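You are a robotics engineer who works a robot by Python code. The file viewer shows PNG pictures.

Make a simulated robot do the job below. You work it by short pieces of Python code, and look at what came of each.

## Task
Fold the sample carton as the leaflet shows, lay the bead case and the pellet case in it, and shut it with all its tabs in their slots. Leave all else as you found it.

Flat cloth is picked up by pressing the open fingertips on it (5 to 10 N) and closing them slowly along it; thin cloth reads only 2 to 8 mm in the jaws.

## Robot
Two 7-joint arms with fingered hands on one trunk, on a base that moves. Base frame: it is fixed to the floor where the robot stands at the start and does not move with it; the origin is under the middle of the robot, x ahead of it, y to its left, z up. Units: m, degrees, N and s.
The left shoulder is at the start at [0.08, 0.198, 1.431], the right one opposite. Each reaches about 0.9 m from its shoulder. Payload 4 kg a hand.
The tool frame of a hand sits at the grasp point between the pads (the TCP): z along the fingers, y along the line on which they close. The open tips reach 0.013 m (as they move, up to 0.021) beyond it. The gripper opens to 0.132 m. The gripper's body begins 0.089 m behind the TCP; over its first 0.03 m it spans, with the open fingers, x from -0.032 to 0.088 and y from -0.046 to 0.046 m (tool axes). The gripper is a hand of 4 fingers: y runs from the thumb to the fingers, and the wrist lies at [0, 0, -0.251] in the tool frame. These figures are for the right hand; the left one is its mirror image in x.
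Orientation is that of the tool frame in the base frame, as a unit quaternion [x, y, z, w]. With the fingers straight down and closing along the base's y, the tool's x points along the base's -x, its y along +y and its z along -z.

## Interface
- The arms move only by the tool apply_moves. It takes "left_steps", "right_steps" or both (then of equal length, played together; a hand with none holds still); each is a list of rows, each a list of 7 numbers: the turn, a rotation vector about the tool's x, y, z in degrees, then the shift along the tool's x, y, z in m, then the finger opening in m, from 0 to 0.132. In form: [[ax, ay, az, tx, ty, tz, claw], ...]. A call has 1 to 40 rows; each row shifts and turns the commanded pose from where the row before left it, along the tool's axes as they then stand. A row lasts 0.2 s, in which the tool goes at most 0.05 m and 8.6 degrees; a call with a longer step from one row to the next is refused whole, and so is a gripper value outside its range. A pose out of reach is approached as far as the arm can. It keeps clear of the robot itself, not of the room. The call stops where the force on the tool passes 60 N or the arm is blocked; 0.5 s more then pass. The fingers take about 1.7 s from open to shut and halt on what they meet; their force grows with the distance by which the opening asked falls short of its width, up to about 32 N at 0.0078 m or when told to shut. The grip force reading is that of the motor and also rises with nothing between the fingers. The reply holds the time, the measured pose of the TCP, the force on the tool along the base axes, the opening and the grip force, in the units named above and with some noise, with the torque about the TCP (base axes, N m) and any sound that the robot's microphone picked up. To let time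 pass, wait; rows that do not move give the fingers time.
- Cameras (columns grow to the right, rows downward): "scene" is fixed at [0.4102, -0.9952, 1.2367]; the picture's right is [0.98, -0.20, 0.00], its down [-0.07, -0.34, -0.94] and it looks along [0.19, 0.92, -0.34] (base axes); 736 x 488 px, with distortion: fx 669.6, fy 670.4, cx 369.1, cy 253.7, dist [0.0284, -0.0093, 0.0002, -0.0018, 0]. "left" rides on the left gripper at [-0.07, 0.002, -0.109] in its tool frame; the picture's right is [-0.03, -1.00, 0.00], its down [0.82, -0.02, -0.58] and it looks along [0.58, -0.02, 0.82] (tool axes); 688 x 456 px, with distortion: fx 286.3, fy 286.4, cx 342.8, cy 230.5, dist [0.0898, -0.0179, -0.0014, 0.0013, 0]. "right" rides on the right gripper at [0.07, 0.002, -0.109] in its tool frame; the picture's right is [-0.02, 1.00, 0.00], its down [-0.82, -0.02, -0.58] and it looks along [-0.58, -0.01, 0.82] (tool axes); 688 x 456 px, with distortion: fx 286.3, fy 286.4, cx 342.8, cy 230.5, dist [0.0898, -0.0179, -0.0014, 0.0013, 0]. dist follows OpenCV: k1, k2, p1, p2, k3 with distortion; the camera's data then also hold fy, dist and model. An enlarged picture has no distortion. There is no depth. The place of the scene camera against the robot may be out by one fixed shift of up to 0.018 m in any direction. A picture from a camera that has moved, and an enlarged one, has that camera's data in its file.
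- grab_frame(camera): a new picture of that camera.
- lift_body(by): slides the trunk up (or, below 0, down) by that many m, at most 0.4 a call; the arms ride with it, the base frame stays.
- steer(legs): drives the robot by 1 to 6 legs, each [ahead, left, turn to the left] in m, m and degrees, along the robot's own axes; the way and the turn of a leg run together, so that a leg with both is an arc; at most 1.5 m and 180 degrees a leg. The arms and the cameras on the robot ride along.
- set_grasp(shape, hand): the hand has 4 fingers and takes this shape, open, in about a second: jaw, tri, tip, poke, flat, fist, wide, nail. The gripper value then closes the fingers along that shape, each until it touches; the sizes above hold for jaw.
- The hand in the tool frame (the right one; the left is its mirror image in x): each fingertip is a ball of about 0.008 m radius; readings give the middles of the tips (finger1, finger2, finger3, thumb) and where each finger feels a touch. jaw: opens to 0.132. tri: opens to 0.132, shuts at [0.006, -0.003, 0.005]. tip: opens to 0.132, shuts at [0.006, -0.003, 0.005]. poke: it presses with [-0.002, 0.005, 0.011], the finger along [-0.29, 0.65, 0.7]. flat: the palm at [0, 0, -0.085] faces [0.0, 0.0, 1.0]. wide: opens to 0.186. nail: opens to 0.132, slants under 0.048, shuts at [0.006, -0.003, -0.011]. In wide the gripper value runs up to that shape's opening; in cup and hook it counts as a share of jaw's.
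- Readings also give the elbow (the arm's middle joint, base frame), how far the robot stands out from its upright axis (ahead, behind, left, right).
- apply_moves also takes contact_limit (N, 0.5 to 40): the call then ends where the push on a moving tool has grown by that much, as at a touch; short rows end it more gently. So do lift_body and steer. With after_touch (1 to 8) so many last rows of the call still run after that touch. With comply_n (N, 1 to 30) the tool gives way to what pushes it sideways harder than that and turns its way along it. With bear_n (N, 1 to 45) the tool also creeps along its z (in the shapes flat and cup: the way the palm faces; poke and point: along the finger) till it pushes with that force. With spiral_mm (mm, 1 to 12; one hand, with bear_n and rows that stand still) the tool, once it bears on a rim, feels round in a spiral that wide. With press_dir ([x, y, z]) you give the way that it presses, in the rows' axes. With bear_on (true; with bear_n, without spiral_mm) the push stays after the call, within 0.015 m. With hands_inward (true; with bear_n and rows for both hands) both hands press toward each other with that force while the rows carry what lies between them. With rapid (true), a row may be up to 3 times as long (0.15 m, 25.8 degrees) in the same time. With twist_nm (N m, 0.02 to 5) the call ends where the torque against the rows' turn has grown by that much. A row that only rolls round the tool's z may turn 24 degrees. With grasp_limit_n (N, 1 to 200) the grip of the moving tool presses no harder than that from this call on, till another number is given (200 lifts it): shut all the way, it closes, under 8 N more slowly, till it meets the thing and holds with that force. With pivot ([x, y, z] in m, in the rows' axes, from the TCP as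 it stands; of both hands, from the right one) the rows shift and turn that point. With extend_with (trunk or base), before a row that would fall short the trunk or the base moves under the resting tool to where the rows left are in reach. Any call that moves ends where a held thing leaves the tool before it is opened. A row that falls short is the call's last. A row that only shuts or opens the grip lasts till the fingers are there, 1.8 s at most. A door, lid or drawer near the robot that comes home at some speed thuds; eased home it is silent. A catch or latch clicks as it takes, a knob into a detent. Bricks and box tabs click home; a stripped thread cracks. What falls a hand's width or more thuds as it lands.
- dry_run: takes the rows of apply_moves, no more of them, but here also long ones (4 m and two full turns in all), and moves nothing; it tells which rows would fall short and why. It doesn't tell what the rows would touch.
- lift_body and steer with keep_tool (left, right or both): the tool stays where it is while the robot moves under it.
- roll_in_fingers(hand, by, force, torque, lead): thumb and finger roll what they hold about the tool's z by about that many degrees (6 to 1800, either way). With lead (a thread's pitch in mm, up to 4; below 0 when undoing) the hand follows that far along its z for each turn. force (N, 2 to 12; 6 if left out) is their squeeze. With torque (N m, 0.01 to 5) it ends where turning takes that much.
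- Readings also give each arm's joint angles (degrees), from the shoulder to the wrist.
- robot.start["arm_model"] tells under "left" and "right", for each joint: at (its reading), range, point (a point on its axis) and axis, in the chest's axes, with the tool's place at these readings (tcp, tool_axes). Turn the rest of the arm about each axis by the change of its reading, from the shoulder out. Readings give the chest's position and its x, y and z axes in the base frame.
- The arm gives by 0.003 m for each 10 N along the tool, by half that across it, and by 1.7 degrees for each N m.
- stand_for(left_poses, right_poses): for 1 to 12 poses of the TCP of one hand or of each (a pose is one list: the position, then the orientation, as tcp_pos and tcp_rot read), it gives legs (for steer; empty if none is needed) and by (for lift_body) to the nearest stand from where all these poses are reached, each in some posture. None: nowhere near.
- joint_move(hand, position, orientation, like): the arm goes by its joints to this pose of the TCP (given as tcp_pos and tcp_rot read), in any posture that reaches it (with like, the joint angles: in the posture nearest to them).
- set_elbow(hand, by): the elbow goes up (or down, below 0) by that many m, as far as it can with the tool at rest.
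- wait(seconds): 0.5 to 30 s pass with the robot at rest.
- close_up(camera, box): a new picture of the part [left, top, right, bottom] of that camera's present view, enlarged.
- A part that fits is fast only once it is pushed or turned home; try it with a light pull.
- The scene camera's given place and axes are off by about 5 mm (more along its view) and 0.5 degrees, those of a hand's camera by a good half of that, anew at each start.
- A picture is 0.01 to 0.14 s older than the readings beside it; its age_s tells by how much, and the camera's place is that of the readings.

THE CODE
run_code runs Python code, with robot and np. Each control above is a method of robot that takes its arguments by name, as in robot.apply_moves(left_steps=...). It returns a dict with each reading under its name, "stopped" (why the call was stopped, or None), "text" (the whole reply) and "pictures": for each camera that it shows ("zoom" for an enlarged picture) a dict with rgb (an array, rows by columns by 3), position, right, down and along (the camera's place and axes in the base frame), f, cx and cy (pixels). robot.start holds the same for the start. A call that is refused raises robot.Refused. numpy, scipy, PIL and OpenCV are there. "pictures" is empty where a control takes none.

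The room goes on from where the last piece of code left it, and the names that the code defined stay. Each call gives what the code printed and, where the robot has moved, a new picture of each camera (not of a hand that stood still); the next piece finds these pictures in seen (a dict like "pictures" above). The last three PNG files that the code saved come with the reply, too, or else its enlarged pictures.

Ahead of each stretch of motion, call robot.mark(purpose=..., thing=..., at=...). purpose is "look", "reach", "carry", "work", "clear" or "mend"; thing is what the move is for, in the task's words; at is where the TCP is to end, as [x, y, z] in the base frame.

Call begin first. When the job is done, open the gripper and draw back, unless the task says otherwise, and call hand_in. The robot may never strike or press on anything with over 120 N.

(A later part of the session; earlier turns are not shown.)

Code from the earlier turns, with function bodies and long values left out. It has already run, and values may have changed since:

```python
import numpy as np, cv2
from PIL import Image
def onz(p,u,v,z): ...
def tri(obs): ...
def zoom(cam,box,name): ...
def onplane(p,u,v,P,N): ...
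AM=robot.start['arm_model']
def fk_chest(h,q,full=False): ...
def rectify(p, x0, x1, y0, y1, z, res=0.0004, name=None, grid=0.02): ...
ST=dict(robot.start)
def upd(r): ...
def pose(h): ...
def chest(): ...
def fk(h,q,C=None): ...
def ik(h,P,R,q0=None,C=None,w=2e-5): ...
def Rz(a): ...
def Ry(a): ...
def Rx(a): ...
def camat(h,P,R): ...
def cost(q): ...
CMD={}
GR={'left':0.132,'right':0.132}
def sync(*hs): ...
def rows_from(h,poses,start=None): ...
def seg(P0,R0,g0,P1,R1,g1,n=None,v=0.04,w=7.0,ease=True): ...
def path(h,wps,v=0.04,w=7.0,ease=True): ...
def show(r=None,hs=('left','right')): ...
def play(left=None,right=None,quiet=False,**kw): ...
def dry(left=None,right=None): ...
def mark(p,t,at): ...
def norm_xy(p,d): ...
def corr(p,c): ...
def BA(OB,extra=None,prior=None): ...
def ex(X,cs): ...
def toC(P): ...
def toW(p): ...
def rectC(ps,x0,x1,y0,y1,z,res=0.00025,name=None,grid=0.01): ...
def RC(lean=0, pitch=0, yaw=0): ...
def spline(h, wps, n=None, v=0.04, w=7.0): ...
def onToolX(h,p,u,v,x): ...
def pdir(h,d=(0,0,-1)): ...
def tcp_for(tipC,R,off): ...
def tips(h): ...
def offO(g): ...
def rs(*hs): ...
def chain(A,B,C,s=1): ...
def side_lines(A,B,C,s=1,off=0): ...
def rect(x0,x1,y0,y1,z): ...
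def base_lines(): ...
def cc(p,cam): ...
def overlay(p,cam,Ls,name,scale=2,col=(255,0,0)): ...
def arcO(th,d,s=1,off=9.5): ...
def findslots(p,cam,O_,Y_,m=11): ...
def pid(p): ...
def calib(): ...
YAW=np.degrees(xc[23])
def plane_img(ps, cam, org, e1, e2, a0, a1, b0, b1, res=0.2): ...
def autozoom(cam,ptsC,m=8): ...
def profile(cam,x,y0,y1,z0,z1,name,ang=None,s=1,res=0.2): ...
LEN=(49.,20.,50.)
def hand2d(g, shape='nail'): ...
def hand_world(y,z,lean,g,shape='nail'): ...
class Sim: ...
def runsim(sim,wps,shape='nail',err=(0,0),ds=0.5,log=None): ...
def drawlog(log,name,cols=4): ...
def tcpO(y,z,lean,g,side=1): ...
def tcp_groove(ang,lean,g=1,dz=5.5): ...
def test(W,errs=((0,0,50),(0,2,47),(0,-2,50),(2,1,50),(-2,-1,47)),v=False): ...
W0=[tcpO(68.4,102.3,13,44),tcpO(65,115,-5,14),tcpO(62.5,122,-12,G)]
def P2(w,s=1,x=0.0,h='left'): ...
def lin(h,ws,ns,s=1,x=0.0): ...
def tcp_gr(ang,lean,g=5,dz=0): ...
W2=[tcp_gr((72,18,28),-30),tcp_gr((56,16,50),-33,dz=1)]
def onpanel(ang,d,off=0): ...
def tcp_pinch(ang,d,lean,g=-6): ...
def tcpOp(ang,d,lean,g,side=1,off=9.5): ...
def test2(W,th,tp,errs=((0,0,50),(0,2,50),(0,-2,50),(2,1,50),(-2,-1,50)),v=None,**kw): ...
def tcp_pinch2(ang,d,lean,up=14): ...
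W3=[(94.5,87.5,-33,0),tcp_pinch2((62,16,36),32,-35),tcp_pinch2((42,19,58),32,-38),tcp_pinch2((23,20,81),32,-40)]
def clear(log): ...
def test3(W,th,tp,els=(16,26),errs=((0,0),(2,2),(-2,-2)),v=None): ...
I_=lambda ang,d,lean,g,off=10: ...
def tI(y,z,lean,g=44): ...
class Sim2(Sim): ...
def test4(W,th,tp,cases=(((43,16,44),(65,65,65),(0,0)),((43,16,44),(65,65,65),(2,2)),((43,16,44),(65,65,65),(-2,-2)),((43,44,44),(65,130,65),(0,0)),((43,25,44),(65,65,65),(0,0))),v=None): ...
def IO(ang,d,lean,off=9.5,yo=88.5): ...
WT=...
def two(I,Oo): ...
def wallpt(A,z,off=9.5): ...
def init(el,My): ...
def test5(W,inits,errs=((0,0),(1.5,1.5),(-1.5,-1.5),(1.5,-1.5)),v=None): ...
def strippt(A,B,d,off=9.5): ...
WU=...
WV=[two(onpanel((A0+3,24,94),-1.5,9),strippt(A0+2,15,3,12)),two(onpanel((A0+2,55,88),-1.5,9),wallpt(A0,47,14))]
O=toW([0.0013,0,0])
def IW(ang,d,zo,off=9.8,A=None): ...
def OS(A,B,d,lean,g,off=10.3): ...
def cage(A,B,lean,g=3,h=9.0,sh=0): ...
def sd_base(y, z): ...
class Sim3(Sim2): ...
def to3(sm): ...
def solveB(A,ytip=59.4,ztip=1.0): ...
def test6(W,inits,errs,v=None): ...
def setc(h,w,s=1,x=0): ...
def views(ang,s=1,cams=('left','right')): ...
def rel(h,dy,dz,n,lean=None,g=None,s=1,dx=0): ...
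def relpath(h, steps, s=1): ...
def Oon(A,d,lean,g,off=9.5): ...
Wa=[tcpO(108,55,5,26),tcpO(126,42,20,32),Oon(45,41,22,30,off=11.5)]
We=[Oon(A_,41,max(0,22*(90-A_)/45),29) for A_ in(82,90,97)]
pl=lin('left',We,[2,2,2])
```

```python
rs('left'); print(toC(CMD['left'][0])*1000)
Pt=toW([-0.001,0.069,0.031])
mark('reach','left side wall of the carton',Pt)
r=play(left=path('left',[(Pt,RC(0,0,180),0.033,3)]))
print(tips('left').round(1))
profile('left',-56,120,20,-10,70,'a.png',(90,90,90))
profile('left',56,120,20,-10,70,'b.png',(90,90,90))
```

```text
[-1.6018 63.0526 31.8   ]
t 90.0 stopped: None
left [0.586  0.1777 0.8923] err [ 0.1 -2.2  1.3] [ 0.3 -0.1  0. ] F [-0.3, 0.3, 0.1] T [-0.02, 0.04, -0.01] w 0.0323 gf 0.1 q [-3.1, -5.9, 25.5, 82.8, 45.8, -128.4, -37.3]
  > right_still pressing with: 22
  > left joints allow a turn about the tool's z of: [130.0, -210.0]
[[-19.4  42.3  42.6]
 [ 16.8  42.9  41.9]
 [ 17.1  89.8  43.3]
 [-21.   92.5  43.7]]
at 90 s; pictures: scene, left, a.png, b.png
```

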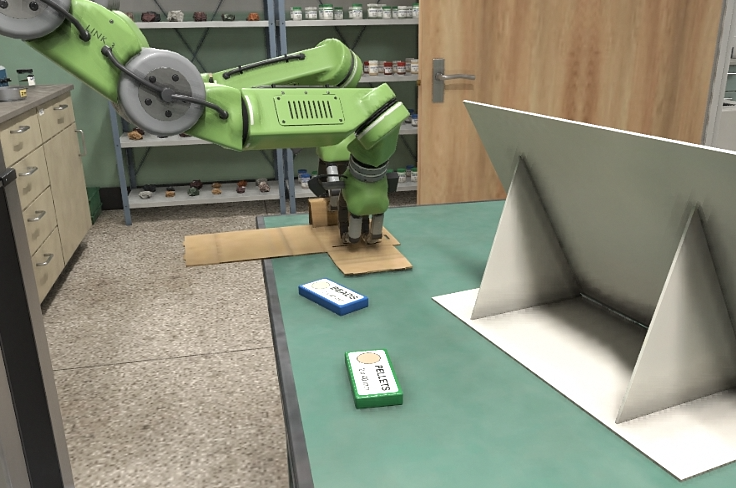

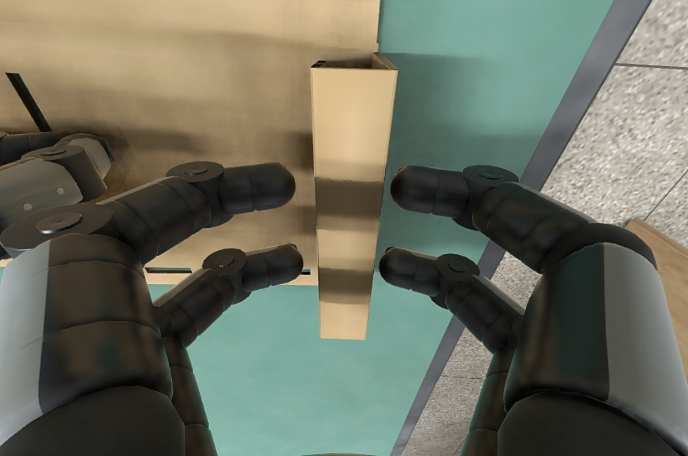

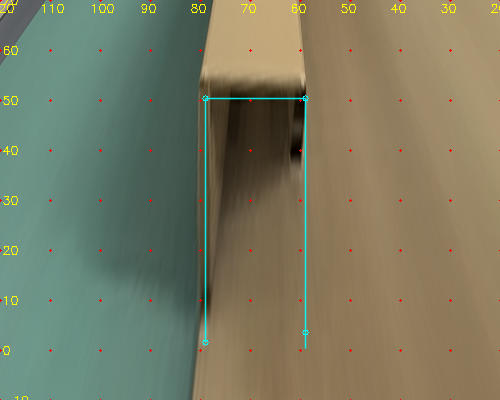

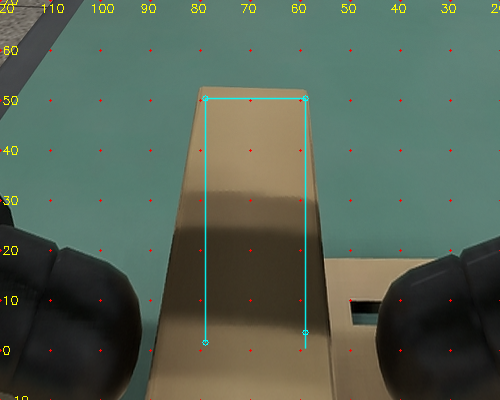

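```python
def hand3d(h,P,R,g,shape):
    c=hand2d(g,shape); n=len(c)//2; pip=c[n-1]
    ex=[]
    for f in(0.33,0.66,1.0):
        q=pip[:2]+(np.array([32,112.])-pip[:2])*f; ex+=[(q[0],q[1],12.5),(-q[0],q[1],12.5)]
    c=np.vstack([c,ex]); S=[]
    for x in(-18,18): S+=[(x,a,-b,r_) for a,b,r_ in c]
    for b in(110,135):
        for a in(-15,15): S.append((0,a,-b,35))
    for b in(160,185,210): S.append((0,0,-b,40))
    S.append((0,0,-251,55))
    k=1 if h=='right' else -1
    S+=[(k*50,0,-110,20),(k*70,0,-109,22)]
    S=np.array(S,float); S[:,:3]=toC(P+S[:,:3]/1000@R.T)*1000; return S
def sdist(a,b):
    D=np.linalg.norm(a[:,None,:3]-b[None,:,:3],axis=2)-a[:,None,3]-b[None,:,3]; i,j=np.unravel_index(D.argmin(),D.shape); return round(float(D.min()),1),a[i,:3].round(0),b[j,:3].round(0)
def bdist(a,lo,hi):
    d=np.maximum(np.maximum(np.array(lo)-a[:,:3],a[:,:3]-np.array(hi)),0); return round(float((np.linalg.norm(d,axis=1)-a[:,3]).min()),1)
RW=[W0[0]]+list(W2)+list(W3)+list(WT)+list(WU)+list(WV)+[cage(93,35,32),cage(84,60,17),cage(66,88,4),cage(48,116,-10),(92,34,-12,3)]+list(Wa)+list(We)
for (x,y,pt,ln) in[(-31,20,35,0),(-38,20,35,0),(-38,22,30,0),(-35,22,35,5),(-30,22,38,0)]:
    Rl=RC(ln,pt,90); Pl=toW([x/1000,y/1000,0.017]); HL=hand3d('left',Pl,Rl,-3,'jaw')
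    ds=[]
    for w in RW:
        P,R,g=P2(w,-1,0,'right'); ds.append(sdist(HL,hand3d('right',P,R,g*1000,'nail')))
    print((x,y,pt,ln),'wall',bdist(HL,(-56,57.5,0),(56,80.5,52)),[d[0] for d in ds]); i=int(np.argmin([d[0] for d in ds])); print('   ',RW[i],ds[i])
    q,e=ik('left',Pl,Rl); print('   ',q.round(0),round(e,4),fk('left',q)[2][3].round(3))
print(AM['left']['range'])
q=np.array(ST['right_joint angles'])
for w in [(230,20,30,44)]+RW:
    P,R,g=P2(w,-1,0,'right'); q,e=ik('right',P,R,q); print(np.round(w,0),q.round(0),round(e,4))
```

```text
(-31, 20, 35, 0) wall 9.5 [14.5, 14.4, 15.4, 16.3, 16.2, 21.0, 23.0, 66.0, 93.1, 111.3, 108.1, 62.8, 23.2, 5.3, -4.8, -6.1, -11.2, 9.2, 33.9, 17.3, 4.0, 32.9, 27.4, 24.4, 18.5, 14.8, 18.5, 44.1, 35.9, -0.8, -8.9, -10.5]
    (np.float64(49.21268863717474), np.float64(38.77495425206829), 10.028519422321464, np.float64(36.910658232166824)) (-11.2, array([-26.,   2.,  74.]), array([-18.,  -3.,  78.]))
    [ -20.  -28.   15.  106.    4.  -71. -132.] 0.0 [0.128 0.225 1.106]
(-38, 20, 35, 0) wall 9.5 [19.3, 18.8, 19.7, 20.2, 19.0, 23.6, 26.6, 69.1, 95.5, 113.3, 109.5, 64.9, 26.9, 8.1, -0.6, -1.6, -5.2, 11.6, 37.0, 19.3, 6.9, 35.8, 28.9, 27.9, 20.3, 16.8, 22.5, 46.3, 37.2, 2.4, -4.3, -5.5]
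    (np.float64(60.93254536098151), np.float64(32.352150979643106), 0, 29) (-5.5, array([-33.,   2.,  74.]), array([-18.,  -2.,  84.]))
    [ -21.  -29.   15.  107.    4.  -71. -132.] 0.0 [0.122 0.229 1.107]
(-38, 22, 30, 0) wall 7.5 [15.2, 14.4, 16.7, 15.0, 14.3, 20.6, 24.5, 66.5, 94.1, 112.6, 110.0, 64.3, 24.7, 7.8, -2.0, -3.3, -8.4, 11.8, 35.9, 19.8, 6.6, 34.8, 29.8, 26.1, 21.0, 17.2, 20.2, 45.9, 38.2, 1.8, -6.2, -8.1]
    (np.float64(49.21268863717474), np.float64(38.77495425206829), 10.028519422321464, np.float64(36.910658232166824)) (-8.4, array([-28.,   4.,  73.]), array([-18.,  -3.,  78.]))
    [ -19.  -27.   15.  107.   11.  -80. -133.] 0.0 [0.136 0.22  1.104]
(-35, 22, 35, 5) wall 5.1 [19.9, 19.5, 23.3, 24.7, 26.9, 32.1, 30.8, 75.5, 103.2, 120.8, 116.9, 71.2, 31.4, 11.3, 2.3, 1.0, -4.4, 16.3, 42.1, 24.2, 11.9, 40.9, 34.4, 33.0, 25.7, 22.5, 27.3, 52.5, 42.8, 5.6, -2.6, -5.7]
    (np.float64(60.93254536098151), np.float64(32.352150979643106), 0, 29) (-5.7, array([-30.,   9.,  75.]), array([-18.,  -2.,  84.]))
    [ -16.  -30.   14.  108.   10.  -67. -138.] 0.0 [0.115 0.222 1.108]
(-30, 22, 38, 0) wall 7.5 [17.4, 17.2, 18.7, 19.6, 21.5, 25.5, 26.1, 69.8, 96.5, 114.5, 110.7, 65.6, 26.4, 7.3, -2.4, -3.7, -8.7, 11.5, 37.0, 19.5, 6.5, 35.9, 29.5, 27.5, 20.7, 17.2, 21.8, 47.0, 38.0, 1.4, -6.7, -8.7]
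    (np.float64(49.21268863717474), np.float64(38.77495425206829), 10.028519422321464, np.float64(36.910658232166824)) (-8.7, array([-28.,   4.,  74.]), array([-18.,  -3.,  78.]))
    [ -21.  -30.   14.  106.    0.  -66. -132.] 0.0 [0.12  0.229 1.108]
[[-107.0, 107.0], [-66.0, 124.0], [-26.0, 95.0], [2.0, 147.0], [-164.0, 164.0], [-164.0, 164.0], [-172.0, 172.0]]
[230  20  30  44] [   6.   -8.   45.   50.   67. -114.  -63.] 0.0
[37. 98. 13. 44.] [ -29.   -5.   56.   49.   51. -117.  -24.] 0.0
[ 78.  99. -30.   5.] [ -43.   18.   43.   27.   28. -138.   -2.] 0.0
[ 94.  92. -33.   5.] [ -43.   18.   41.   27.   26. -137.   -2.] 0.0
[ 94.  88. -33.   0.] [ -43.   19.   41.   27.   25. -137.   -3.] 0.0
[101.  82. -35.   0.] [ -43.   20.   39.   27.   23. -136.   -3.] 0.0
[118.  69. -38.   0.] [ -42.   21.   35.   26.   20. -134.   -4.] 0.0
[130.  50. -40.   0.] [ -42.   23.   30.   25.   16. -130.   -5.] 0.0
[103. 103.  30.  42.] [ -12.  -10.   48.   65.   71. -120.  -36.] 0.0
[133.  97.  33.  42.] [  -6.  -11.   47.   64.   75. -121.  -41.] 0.0
[153.  87.  35.  42.] [  -2.  -10.   45.   63.   77. -122.  -45.] 0.0
[154.  69.  35.  42.] [  -2.   -9.   42.   62.   75. -118.  -48.] 0.0
[106.  78.  32.  42.] [ -10.   -9.   43.   64.   70. -115.  -42.] 0.0
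[69. 70. 26. 42.] [ -18.   -6.   42.   63.   62. -112.  -36.] 0.0
[58. 55. 19. 42.] [ -23.   -3.   41.   60.   54. -111.  -33.] 0.0
[58. 40. 12. 42.] [ -27.   -0.   39.   57.   47. -111.  -30.] 0.0
[57. 39. 12. 42.] [ -27.   -0.   39.   57.   47. -111.  -30.] 0.0
[49. 39. 10. 37.] [ -29.    1.   38.   56.   45. -112.  -28.] 0.0
[55. 49. 24. 24.] [ -21.   -4.   39.   61.   58. -108.  -37.] 0.0
[58. 60. 46. 10.] [ -10.   -5.   34.   60.   78. -103.  -53.] 0.0
[56. 55. 27. 15.] [ -20.   -4.   39.   62.   60. -108.  -38.] 0.0
[58. 43. 17. 29.] [ -24.   -2.   38.   60.   52. -110.  -33.] 0.0
[63. 64. 32.  3.] [ -16.   -6.   39.   63.   66. -109.  -41.] 0.0
[67. 60. 17.  3.] [ -23.   -3.   41.   62.   54. -114.  -31.] 0.0
[81. 53.  4.  3.] [ -28.    0.   41.   58.   44. -120.  -24.] 0.0
[ 93.  41. -10.   3.] [ -34.    6.   37.   51.   34. -124.  -18.] 0.0
[ 92  34 -12   3] [ -35.    8.   35.   49.   32. -123.  -17.] 0.0
[86. 46.  5. 26.] [ -27.   -0.   39.   59.   45. -118.  -26.] 0.0
[100.  40.  20.  32.] [ -17.   -5.   38.   63.   56. -112.  -38.] 0.0
[91. 21. 22. 30.] [ -18.   -3.   34.   62.   55. -106.  -42.] 0.0
[71. 31.  4. 29.] [ -30.    3.   36.   57.   42. -115.  -26.] 0.0
[66. 32.  0. 29.] [ -32.    5.   35.   54.   39. -116.  -23.] 0.0
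[61. 32.  0. 29.] [ -33.    6.   35.   54.   39. -116.  -22.] 0.0
at 90 s; pictures: none, as the robot has not moved
```

```python
for (yc,ln,g) in[(24,25,92),(20,30,92),(28,20,92),(22,28,100),(16,35,92)]:
    Rl=RC(ln,0,90)
    off=np.array([-18,0,5.])/1000   # +y pair of tips (left hand: camera side is tool -x)
    Pl=toW([0,yc/1000,0.011])-Rl@off; HL=hand3d('left',Pl,Rl,g,'jaw')
    ds=[]
    for w in RW:
        P,R,g_=P2(w,-1,0,'right'); ds.append(sdist(HL,hand3d('right',P,R,g_*1000,'nail')))
    print((yc,ln,g),(toC(Pl)*1000).round(1),'wall',bdist(HL,(-56,57.5,0),(56,80.5,52)),[d[0] for d in ds]); i=int(np.argmin([d[0] for d in ds])); print('   ',np.round(RW[i]),ds[i])
    q,e=ik('left',Pl,Rl); print('   ',q.round(0),round(e,4),fk('left',q)[2][3].round(3))
print(RC(0,0,90)@[-1,0,0])
```

```text
(24, 25, 92) [ 0.   9.8 23.1] wall 2.7 [3.7, -14.8, -20.6, -22.4, -28.0, -28.9, -25.2, 83.2, 115.2, 133.8, 128.4, 84.2, 44.5, 22.5, 16.7, 15.6, 9.8, 33.9, 57.5, 42.5, 27.2, 56.4, 47.7, 46.5, 44.0, 39.7, 41.3, 62.3, 50.0, 27.0, 21.6, 18.2]
    [118.  69. -38.   0.] (-28.9, array([  0., 116., 251.]), array([  0.,  36., 267.]))
    [   5.   -1.   14.   85.   67. -121. -136.] 0.0 [0.278 0.202 1.103]
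(20, 30, 92) [ 0.   6.9 24.3] wall 0.7 [9.8, 3.4, -2.0, -3.7, -9.3, -10.7, -9.1, 89.3, 119.1, 135.4, 126.9, 87.5, 47.5, 28.3, 21.3, 20.1, 14.0, 38.1, 57.8, 44.0, 32.0, 57.9, 52.1, 49.6, 44.2, 38.8, 44.3, 60.9, 47.0, 29.1, 23.7, 20.2]
    [118.  69. -38.   0.] (-10.7, array([  0., 132., 242.]), array([  0.,  36., 267.]))
    [   7.   -1.   14.   83.   71. -121. -138.] 0.0 [0.278 0.205 1.102]
(28, 20, 92) [ 0.  12.8 21.9] wall 4.5 [-2.4, -31.9, -38.7, -40.7, -46.6, -47.1, -41.1, 77.0, 109.1, 130.1, 127.0, 80.0, 38.5, 16.5, 11.9, 10.9, 5.5, 28.2, 54.5, 36.6, 21.9, 53.4, 41.8, 43.4, 41.2, 30.2, 38.3, 63.6, 53.2, 24.3, 19.3, 16.1]
    [118.  69. -38.   0.] (-47.1, array([ -0.,  99., 258.]), array([  0.,  36., 267.]))
    [   2.   -1.   15.   86.   62. -122. -133.] 0.0 [0.278 0.199 1.103]
(22, 28, 100) [ 0.   8.5 23.9] wall 1.8 [7.8, -3.7, -9.2, -10.9, -16.4, -17.6, -15.2, 87.3, 118.5, 135.6, 128.7, 86.9, 47.2, 26.3, 19.8, 18.7, 12.7, 37.6, 59.6, 44.9, 30.7, 58.5, 51.5, 49.2, 46.2, 41.5, 44.0, 63.3, 50.7, 29.6, 24.1, 20.5]
    [118.  69. -38.   0.] (-17.6, array([  0., 126., 245.]), array([  0.,  36., 267.]))
    [   6.   -1.   14.   84.   70. -121. -137.] 0.0 [0.278 0.204 1.102]
(16, 35, 92) [-0.   4.1 25.4] wall -1.1 [15.8, 22.2, 17.0, 15.3, 9.6, 7.3, 7.1, 94.7, 121.4, 134.6, 125.1, 89.2, 50.7, 33.9, 24.0, 22.9, 17.6, 38.4, 56.3, 44.7, 33.2, 58.8, 51.4, 50.5, 43.6, 37.7, 43.9, 57.9, 44.2, 27.6, 24.4, 22.2]
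    [130.  50. -40.   0.] (7.1, array([ -0., 148., 231.]), array([  0.,  32., 242.]))
    [   9.    0.   13.   82.   76. -120. -141.] 0.0 [0.279 0.208 1.102]
[-0.0657  0.9978  0.    ]
at 90 s; pictures: none, as the robot has not moved
```

```python
rs('left')
Pt=toW([-0.001,0.069,0.031])
mark('reach','left side wall of the carton',Pt)
r=play(left=path('left',[(Pt,RC(0,0,180),0.012,2)])+[(Pt,RC(0,0,180),0.012)]*3,grasp_limit_n=12)
print(tips('left').round(1))
rs('right')
Pq=P2((168,78,30,0),-1,0,'right')
mark('reach','right side flap of the carton',Pq[0])
r=play(right=spline('right',[P2((56,36,30,0),-1,0,'right'),P2((110,68,30,0),-1,0,'right'),Pq],v=0.035))
r=upd(robot.set_grasp(shape='nail',hand='right')); GR['right']=0.132; show(r)
print(tips('right').round(1))
```

```text
t 91.4 stopped: None
left [0.587  0.18   0.8903] err [ 1.1  0.1 -0.7] [0.3 0.  0. ] F [1.1, -1.0, 0.1] T [0.01, 0.04, 0.09] w 0.0197 gf 12.1 q [-2.7, -5.6, 25.2, 82.5, 45.5, -127.9, -37.9]
  > left_mean force: [0.67, -1.25, 0.66]
  > left_touch: [[-0.0179, 0.0106, -0.0108], [0.0178, 0.011, -0.0107], [0.018, -0.0119, -0.0115], [-0.0184, -0.0123, -0.012]]
  > right_mean force: [-3.98, -2.72, 21.95]
  > right_still pressing with: 22
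  > left joints allow a turn about the tool's z of: [130.0, -220.0]
[[-17.8  52.6  42. ]
 [ 17.8  53.8  42. ]
 [ 19.   86.6  42.6]
 [-18.5  86.8  42.4]]
t 93.0 stopped: None
right [ 0.601  -0.0543  0.9264] err [ -1.5   2.2 -11.6] [ 0.  -0.1  0. ] F [0.1, 1.0, 0.0] T [0.02, -0.02, 0.01] w 0.0001 gf 32.0 q [-2.4, -14.8, 53.7, 56.0, 69.0, -116.4, -49.9]
  > left_touch: [[-0.0179, 0.0104, -0.0108], [0.0184, 0.0111, -0.0098], [0.0178, -0.0117, -0.0116], [-0.019, -0.0126, -0.0121]]
  > right joints allow a turn about the tool's z of: [240.0, -130.0]
t 93.9 stopped: None
left [0.5889 0.1811 0.8896] err [ 3.   1.2 -1.4] [0.1 0.  0. ] F [-0.3, 0.6, 1.0] T [-0.04, 0.01, -0.02] w 0.0197 gf 12.4 q [-2.7, -5.9, 25.3, 82.8, 45.6, -128.1, -37.9]
right [ 0.6011 -0.0543  0.9263] err [ -1.4   2.2 -11.7] [-0.1 -0.1  0.1] F [-0.1, 0.7, -0.2] T [-0.02, 0.0, 0.01] w 0.1212 gf 0.1 q [-2.5, -14.7, 53.7, 56.0, 68.9, -116.4, -49.8]
  > left_touch: [[-0.0177, 0.0108, -0.0112], [0.0187, 0.0118, -0.0099], [0.0182, -0.012, -0.0122], [-0.0189, -0.0127, -0.0116]]
[[ -20.2 -102.5   94.9]
 [  15.9 -101.1   94.9]
 [  16.8 -221.3   25.5]
 [ -20.  -224.    26.2]]
at 94 s; pictures: scene, right, left
```

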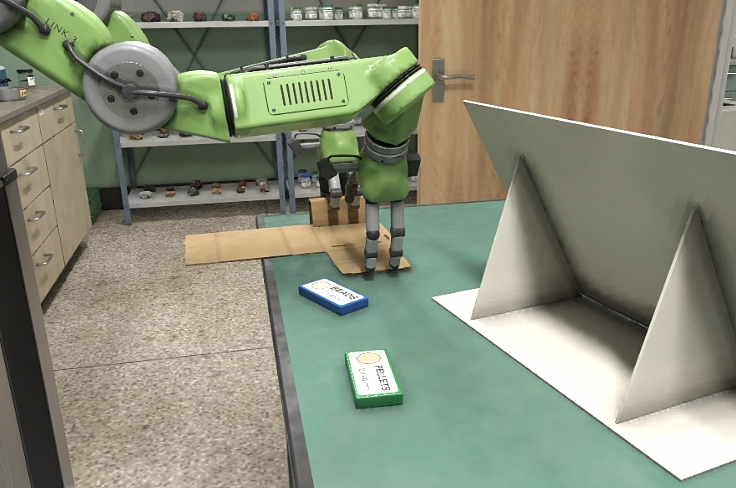

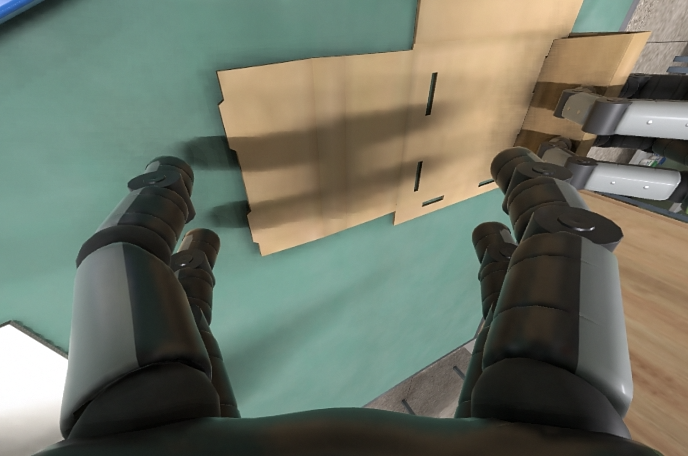

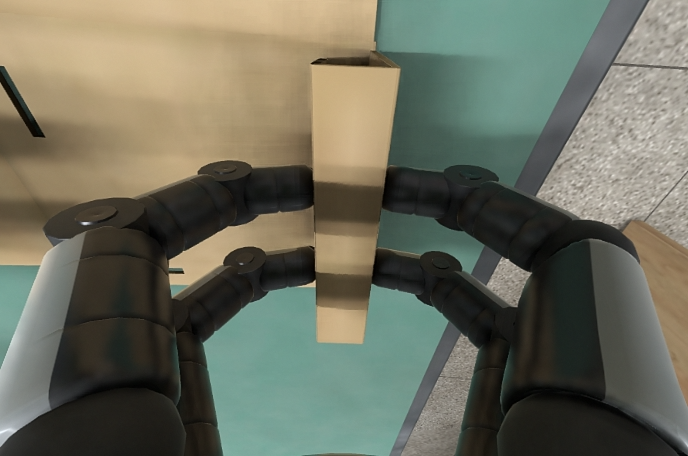

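```python
rs('left','right')
PL0=toC(CMD['left'][0]); print(PL0*1000)
def tiltL(ph,P0=PL0,lift=0.0005):
    piv=np.array([0,0.0815,0]); q=piv+Rx(-ph)@(P0-piv)+[0,0,lift*min(1,ph/2)]
    return (toW(q),RC(ph,0,180),0.012)
pl=[tiltL(6.0*(0.5*t+0.5*(3*t*t-2*t**3))) for t in np.arange(1,8)/7]
pr=lin('right',[(186,52,30,44),(185,22,30,44)],[7,3],-1)
mark('reach','right side flap of the carton',pr[-1][0])
r=play(left=pl,right=pr)
print(tips('right').round(1)); print(tips('left').round(1))
profile('right',56,-100,-240,-10,70,'a.png')
ps=autozoom('scene',[(x,y,z) for x in(-70,70) for y in(-220,80) for z in(0,50)]); Image.fromarray(ps[-1]['rgb']).save('c.png')
```

```text
[ 2.0644 70.0268 29.6   ]
t 97.1 stopped: None
left [0.5876 0.1833 0.8915] err [-1.1 -1.   0.4] [0.1 0.2 0.1] F [0.2, 0.5, -0.6] T [0.04, 0.0, 0.0] w 0.0197 gf 11.9 q [1.5, -6.7, 25.9, 83.1, 51.4, -127.8, -40.9]
right [ 0.6021 -0.0739  0.8837] err [-1.5 -0.4  1.7] [-0.1 -0.1  0.1] F [-0.7, 0.1, 0.1] T [-0.02, -0.02, 0.0] w 0.0427 gf 0.0 q [0.4, -11.1, 46.8, 53.2, 65.8, -110.8, -58.3]
  > left_touch: [[-0.018, 0.0105, -0.0111], [0.0187, 0.0113, -0.011], [0.0178, -0.0128, -0.0114], [-0.0191, -0.0131, -0.0116]]
  > left joints allow a turn about the tool's z of: [130.0, -220.0]
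  > right joints allow a turn about the tool's z of: [250.0, -120.0]
[[ -19.5 -164.4   47.5]
 [  16.2 -164.7   48.7]
 [  17.1 -216.9   18. ]
 [ -21.1 -216.2   18.6]]
[[-16.9  57.2  45. ]
 [ 18.7  58.4  44.7]
 [ 18.6  90.2  41.9]
 [-17.7  91.2  41.7]]
at 97 s; pictures: scene, right, left, a.png, c.png
```

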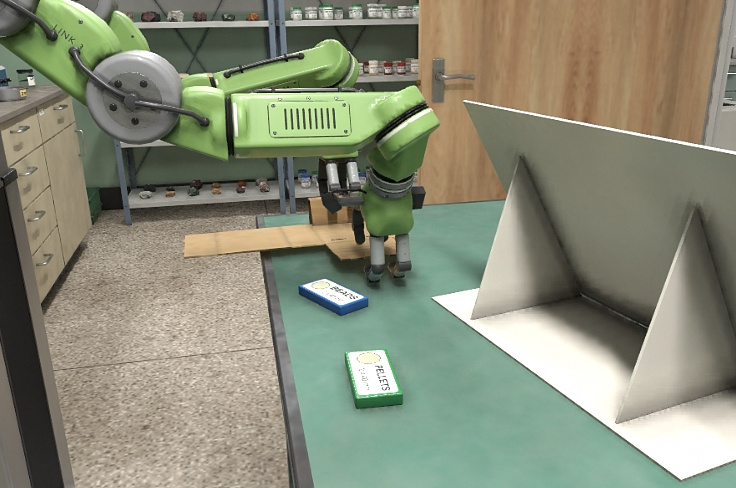

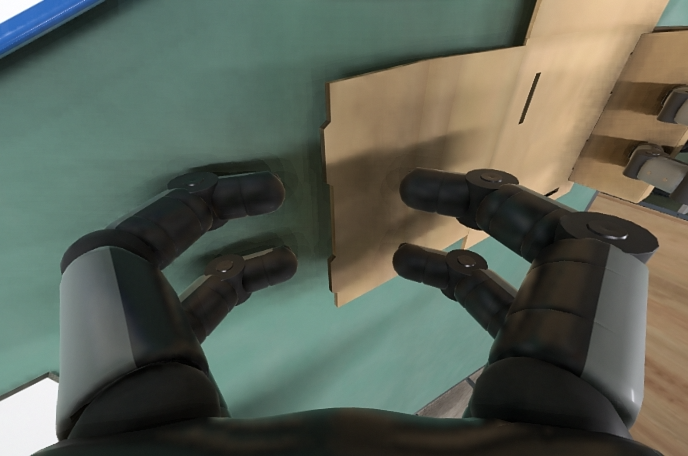

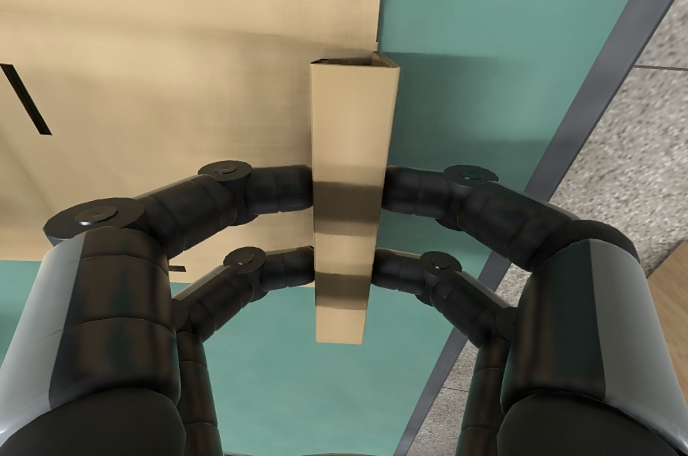

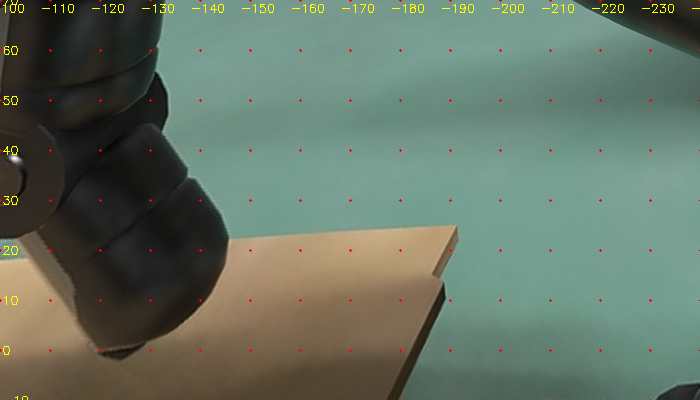

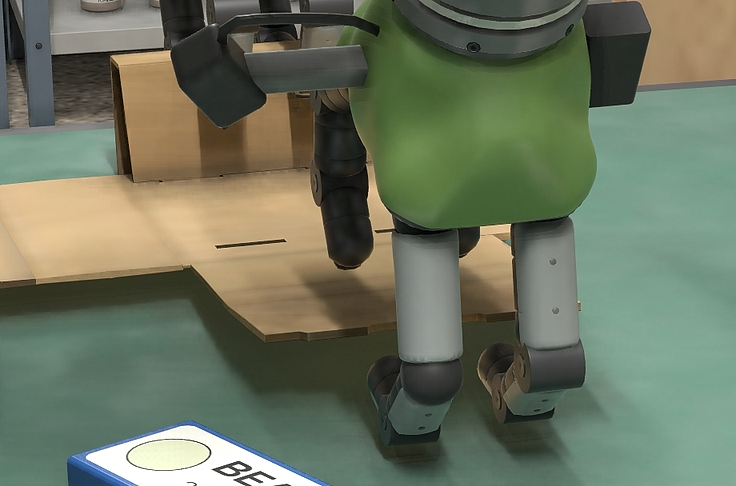

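```python
zs_=ps[-1]; gr=robot.grab_frame(camera='right')['pictures']['right']
X,e=tri([(cc(zs_,'scene'),265,335),(cc(gr,'right'),329,83)]); print((toC(X)*1000).round(1),e)
X=toC(X)*1000
if X[2]>25:
    rs('right')
    pr=path('right',[(*P2((147,21.5,30,44),-1,0.002,'right'),4),(*P2((146,23.5,30,44),-1,0.002,'right'),1)])
    mark('reach','right side flap of the carton',pr[-1][0])
    r=play(right=pr,contact_limit=None) if False else play(right=pr)
    print(tips('right').round(1))
    ps=autozoom('scene',[(x,y,z) for x in(-70,70) for y in(-220,80) for z in(0,50)]); Image.fromarray(ps[-1]['rgb']).save('c.png')
```

```text
[ -56.9 -191.4   28.1] [0.0006, 0.0006]
t 98.3 stopped: None
right [ 0.6023 -0.0344  0.8839] err [-0.7  0.1  0.4] [-0.2 -0.1  0.1] F [-0.8, 0.1, -0.4] T [0.01, -0.01, -0.01] w 0.0427 gf 0.0 q [-5.2, -10.2, 46.2, 52.8, 63.8, -106.8, -55.4]
  > left_touch: [[-0.0185, 0.0101, -0.0109], [0.0185, 0.0108, -0.0108], [0.0183, -0.0119, -0.0124], [-0.0184, -0.0134, -0.0116]]
  > right joints allow a turn about the tool's z of: [240.0, -120.0]
[[ -16.7 -125.    47.6]
 [  19.  -125.2   48.9]
 [  19.9 -177.5   18.2]
 [ -18.4 -176.8   18.9]]
at 98 s; pictures: scene, right, c.png
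```

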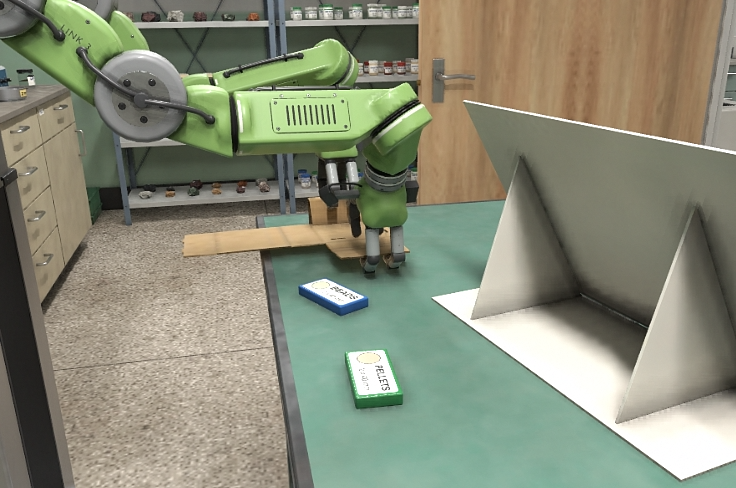

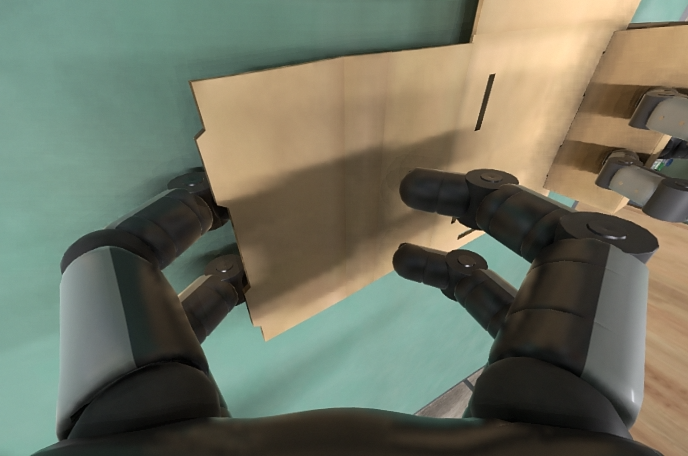

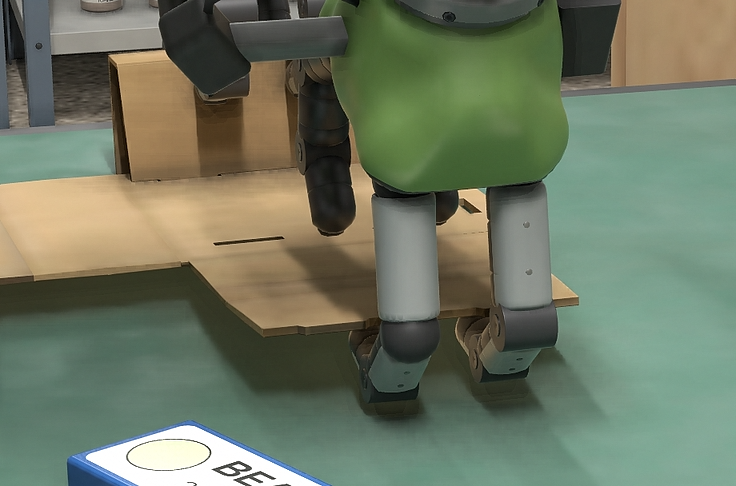

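```python
rs('left')
RLH=RC(34,0,90); PLH=toW([-0.002,0.014,0.012])-RLH@np.array([-0.018,0,0.005]); print(toC(PLH)*1000)
P0=toC(CMD['left'][0])
p1=path('left',[(toW(P0+[0,0,0.001]),None,0.036,2)],ease=False)
sv=(CMD['left'],GR['left']); CMD['left']=p1[-1][:2]; GR['left']=p1[-1][2]
p2=spline('left',[(toW([0.001,0.074,0.062]),RC(8,0,176),0.040),(toW([0,0.050,0.088]),RC(18,0,140),0.070),(toW([-0.002,0.016,0.072]),RC(29,0,102),0.102),(toW([-0.002,0.003,0.046]),RC(34,0,90),0.112),(PLH,RLH,0.112)],v=0.03,w=7.5)
CMD['left'],GR['left']=sv
pl=p1+p2; print(len(pl))
HR=hand3d('right',*CMD['right'],44,'nail')
for P,R,g in pl:
    H=hand3d('left',P,R,g*1000,'nail' if g<0.048 else 'jaw')
    print((toC(P)*1000).round(0),round(g*1000),'wall',bdist(H,(-58,60,0),(56,86,55)),'right',sdist(H,HR)[0])
H=hand3d('left',PLH,RLH,112,'jaw'); print('final wall',bdist(H,(-58,57.5,0),(56,80.5,52)))
print([sdist(H,hand3d('right',*P2(w,-1,0,'right')[:2],w[3],'nail'))[0] for w in RW])
dry(left=pl)
```

```text
[-2.      1.8733 26.2107]
17
[ 1. 73. 32.] 24 wall -1.8 right 112.2
[ 1. 73. 33.] 36 wall 4.2 right 106.2
[ 1. 74. 56.] 39 wall 9.9 right 107.2
[ 1. 74. 67.] 42 wall 14.9 right 108.1
[ 1. 71. 74.] 47 wall 19.0 right 107.9
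[ 1. 67. 80.] 53 wall 7.8 right 116.9
[ 1. 61. 85.] 59 wall 9.7 right 109.7
[ 0. 54. 87.] 66 wall 9.5 right 103.6
[-0. 48. 88.] 72 wall 5.4 right 98.5
[-0. 42. 87.] 78 wall 2.6 right 93.4
[-1. 35. 84.] 85 wall -0.1 right 90.1
[-1. 29. 81.] 91 wall -2.7 right 88.6
[-2. 22. 77.] 97 wall 1.1 right 89.1
[-2. 16. 72.] 102 wall 9.0 right 90.6
[-2.  8. 61.] 109 wall 14.2 right 89.7
[-2.  3. 47.] 112 wall 15.7 right 89.5
[-2.  2. 26.] 112 wall 3.4 right 92.8
final wall 2.6
[11.6, 15.7, 10.3, 8.6, 2.9, 0.7, 1.0, 91.2, 118.9, 133.7, 124.7, 87.1, 47.8, 29.9, 21.9, 20.9, 14.7, 38.7, 57.8, 44.4, 32.4, 57.8, 52.2, 49.9, 44.6, 39.9, 44.6, 60.3, 47.5, 30.0, 24.5, 20.9]
every row is in reach
left fingertips at the last pose, as now bent (base frame): [[0.571, 0.133, 0.886], [0.573, 0.103, 0.906], [0.606, 0.106, 0.906], [0.605, 0.136, 0.885]]
at 98 s; pictures: scene
```

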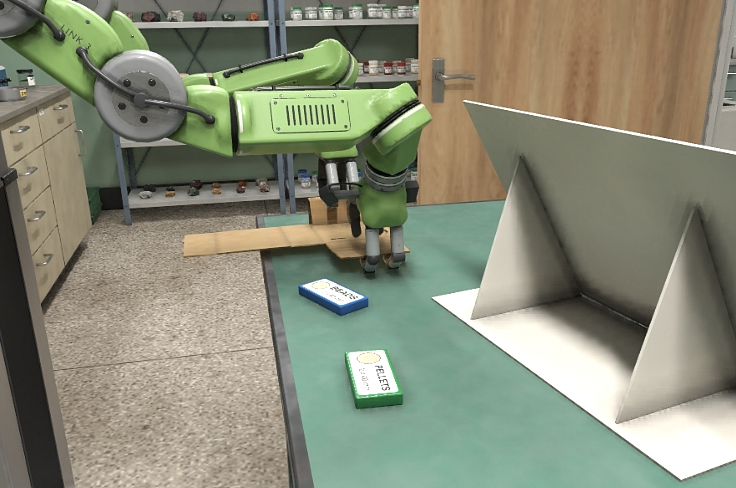

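```python
p1=path('left',[(toW(P0+[0,0,0.001]),None,0.036,2)],ease=False)
sv=(CMD['left'],GR['left']); CMD['left']=p1[-1][:2]; GR['left']=p1[-1][2]
p2=spline('left',[(toW([0.001,0.074,0.066]),RC(8,0,177),0.040),(toW([0,0.046,0.099]),RC(17,0,140),0.070),(toW([-0.002,0.012,0.084]),RC(28,0,102),0.102),(toW([-0.002,0.003,0.054]),RC(34,0,90),0.112),(PLH+[0,0,0.011],RLH,0.112)],v=0.028,w=7.5)
CMD['left'],GR['left']=sv
pl=p1+p2
print([bdist(hand3d('left',P,R,g*1000,'nail' if g<0.048 else 'jaw'),(-58,60,0),(56,86,55)) for P,R,g in pl])
mark('reach','base of the carton (to hold it down)',PLH)
r=play(left=pl,grasp_limit_n=200)
print(tips('left').round(1))
ps=autozoom('scene',[(x,y,z) for x in(-90,80) for y in(-200,80) for z in(0,50)]); Image.fromarray(ps[-1]['rgb']).save('c.png')
```

```text
[-1.8, 4.2, 9.5, 17.4, 23.7, 14.1, 18.9, 18.4, 16.6, 14.7, 12.2, 9.6, 11.2, 18.3, 20.9, 20.5, 9.6]
t 103.0 stopped: None
left [0.5876 0.1118 0.8991] err [-1.7 -1.   1.9] [ 0.   0.3 -0.3] F [0.0, -0.1, 0.3] T [0.01, 0.01, 0.01] w 0.1105 gf 0.1 q [8.2, -1.8, 14.1, 85.9, 77.2, -123.6, -136.2]
  > left joints allow a turn about the tool's z of: [30.0, -320.0]
[[-67.6  12.9  24.6]
 [-67.9 -16.9  44.8]
 [ 60.3 -17.2  45.5]
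 [ 60.4  12.7  24.1]]
at 103 s; pictures: scene, left, c.png
```

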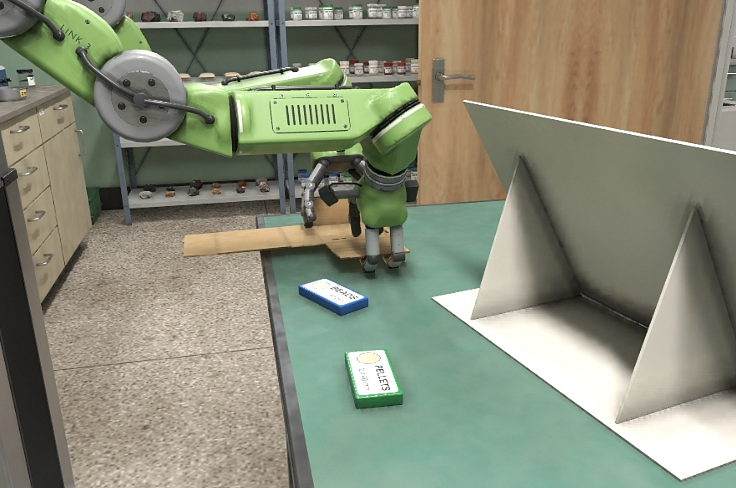

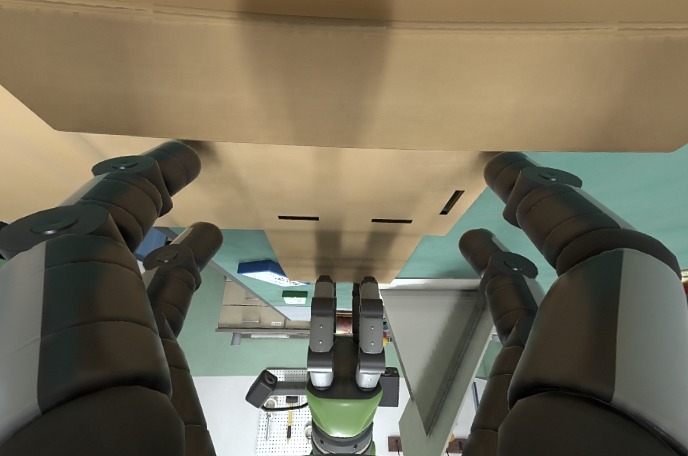

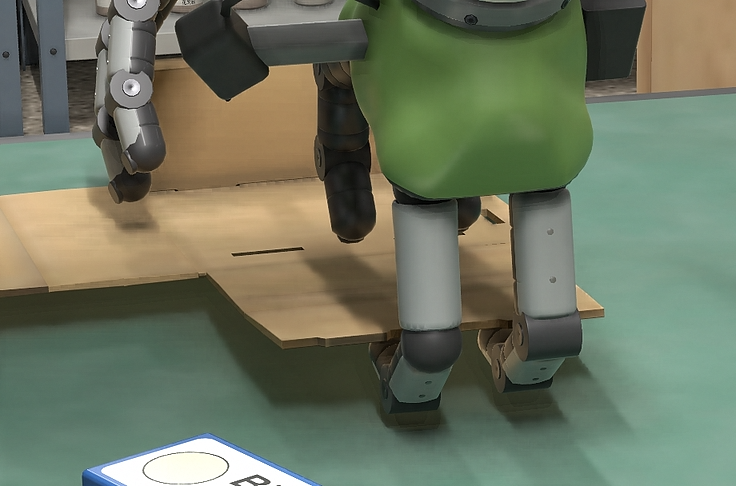

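```python
gl=cc(seen['left'],'left')
for u,v in[(484,188),(446,233),(298,218),(392,221),(452,202)]:
    z=0.015
    for i in range(4):
        X=toC(onz(gl,u,v,0.86+z)); z=0.003+(0.0815-X[1])*np.tan(np.radians(5.4))
    print((X*1000).round(1))
```

```text
[ 69.9 -20.3  12.6]
[ 68.8 -73.3  17.7]
[-31.1 -57.1  16.1]
[ 29.3 -58.   16.2]
[ 58.7 -34.1  13.9]
at 103 s; pictures: none, as the robot has not moved
```

```python
rs('left')
Pt=PLH+Rz(YAW)@np.array([0.001,0,0])
mark('work','base of the carton (hold it down)',Pt)
r=play(left=path('left',[(Pt,RLH,0.112,3)]),quiet=True)
r=play(left=[(Pt,RLH,0.112)]*2,bear_n=20,bear_on=True,press_dir=pdir('left'))
print(tips('left').round(1)); print(tips('right').round(1))
for cam in('left','right'):
    g=robot.grab_frame(camera=cam)['pictures'][cam]; print(cam,{k:v[1].round(1) for k,v in findslots(g,cam,O,YAW).items()})
ps=autozoom('left',[(x,y,3) for x in(-60,72) for y in(-80,-20)]); print({k:v[1].round(1) for k,v in findslots(ps[-1],'left',O,YAW).items()})
overlay(ps[-1],'left',base_lines(),'b.png',scale=1)
profile('right',53,-40,-220,-10,70,'a.png',(13,0,0),-1,res=0.25)
```

```text
t 104.9 stopped: None
left [0.5934 0.1135 0.8863] err [3.1 0.6 0.1] [ 0.4 -0.2  0.3] F [-3.3, -1.7, 18.8] T [0.15, 0.15, 0.04] w 0.1126 gf 0.0 q [8.4, 0.1, 12.2, 83.3, 74.7, -119.7, -140.0]
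  > left_mean force: [-2.43, -1.55, 15.88]
  > left_still pressing with: 20
  > left_touch: [[-0.023, 0.0722, 0.0119], -, -, [-0.0217, -0.0676, 0.0131]]
  > right_mean force: [0.21, -0.01, -1.57]
  > right_touch: [-, -, [-0.0185, -0.0244, -0.0146], [0.0176, -0.024, -0.0149]]
  > left joints allow a turn about the tool's z of: [30.0, -330.0]
[[-64.6  14.8  12.9]
 [-61.8 -16.3  31.3]
 [ 66.3 -15.3  33.1]
 [ 65.3  14.9  12.3]]
[[ -16.6 -125.8   47.2]
 [  19.1 -126.2   48.5]
 [  19.  -178.3   17.5]
 [ -16.  -178.3   17.3]]
left {'RF': array([-0.9,  0.2]), 'RB': array([-0.1,  1.8])}
right {'RB': array([-1.2,  0.9])}
{'RF': array([-0.3,  0.2]), 'RB': array([-0.1,  1.6])}
at 105 s; pictures: scene, left, b.png, a.png
```

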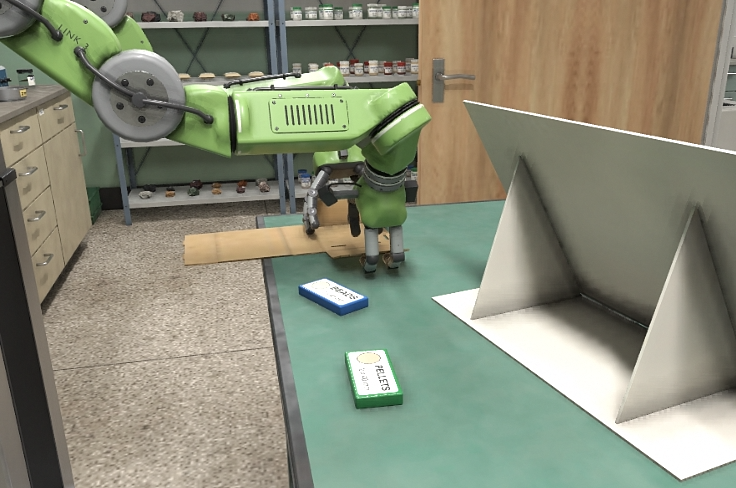

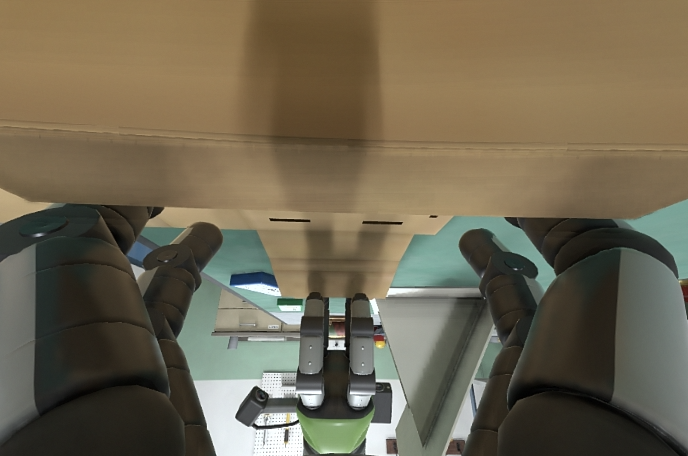

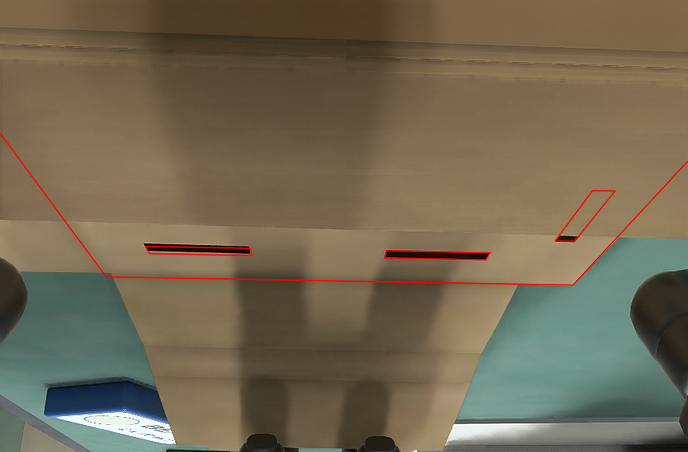

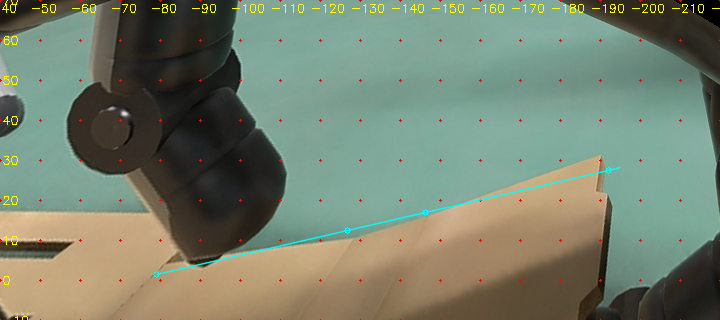

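```python
g=robot.grab_frame(camera='left')['pictures']['left']; q=cc(g,'left')
im=g['rgb'].astype(float); pts=[]
for u in list(range(240,460,12)):
    col=im[195:225,u-2:u+3].mean((1,2)); d=np.diff(col); i=d.argmax(); 
    w=d[i-1:i+2].clip(0); v=195+i+0.5+(w[2]-w[0])/w.sum(); pts.append(toC(onz(q,u,v,0.86+0.052))*1000)
for u in(30,45,60,600,615,630):
    col=im[195:225,u-2:u+3].mean((1,2)); d=np.abs(np.diff(col)); i=d.argmax(); pts.append(toC(onz(q,u,195+i+0.5,0.86+0.052))*1000)
pts=np.array(pts); print(pts[:,:2].round(1).tolist()); print(np.degrees(np.polyfit(pts[:19,0],pts[:19,1],1)[0]),np.polyfit(pts[:19,0],pts[:19,1],1)[1])
zr=zoom('right',[380,0,688,230],'a.png'); print({k:v[1].round(1) for k,v in findslots(zr,'right',O,YAW).items()})
overlay(zr,'right',base_lines()+side_lines(90,90,90,1),'a.png',scale=1)
ps=autozoom('scene',[(x,y,z) for x in(-290,0) for y in(-80,80) for z in(0,20)]); overlay(ps[-1],'scene',base_lines()+[[(-283,-79,3),(-58,-79,3)],[(-283,79,3),(-58,79,3)]],'b.png',scale=1)
```

```text
Traceback (most recent call last):
  File "code92", line 5, in <module>
    w=d[i-1:i+2].clip(0); v=195+i+0.5+(w[2]-w[0])/w.sum(); pts.append(toC(onz(q,u,v,0.86+0.052))*1000)
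                                       ~^^^
IndexError: index 2 is out of bounds for axis 0 with size 2
at 105 s; pictures: none, as the robot has not moved
```

```python
pts=[]
for u in list(range(250,440,12))+[30,45,60,600,615,630]:
    col=im[198:222,u-2:u+3].mean((1,2)); d=np.abs(np.diff(col)); 
    if 240<u<450: d[int(209+(u-250)*0.03)-198+4:]=0
    i=d.argmax(); pts.append(toC(onz(q,u,198+i+0.5,0.86+0.052))*1000)
pts=np.array(pts); print(pts[:,:2].round(1).tolist())
zr=zoom('right',[380,0,688,230],'a.png'); print({k:v[1].round(1) for k,v in findslots(zr,'right',O,YAW).items()})
overlay(zr,'right',base_lines()+side_lines(90,90,90,1),'a.png',scale=1)
ps=autozoom('scene',[(x,y,z) for x in(-290,0) for y in(-80,80) for z in(0,20)]); overlay(ps[-1],'scene',base_lines()+[[(-283,-79,3),(-58,-79,3)],[(-283,79,3),(-58,79,3)]],'b.png',scale=1)
overlay(g,'left',base_lines()+side_lines(90,90,90,1),'c.png',scale=2)
```

```text
[[-16.2, 62.7], [-13.9, 62.9], [-11.7, 62.5], [-9.3, 62.6], [-7.0, 62.3], [-4.7, 62.4], [-2.3, 62.5], [0.0, 62.2], [2.4, 62.3], [4.8, 62.4], [6.6, 67.2], [9.6, 62.1], [11.9, 62.2], [14.3, 62.3], [16.7, 61.9], [19.5, 60.5], [-58.2, 58.8], [-54.2, 60.4], [-50.4, 61.9], [51.5, 61.1], [55.0, 60.2], [56.7, 61.3]]
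{'RB': array([-1.2,  1.1])}
at 105 s; pictures: a.png, b.png, c.png
```

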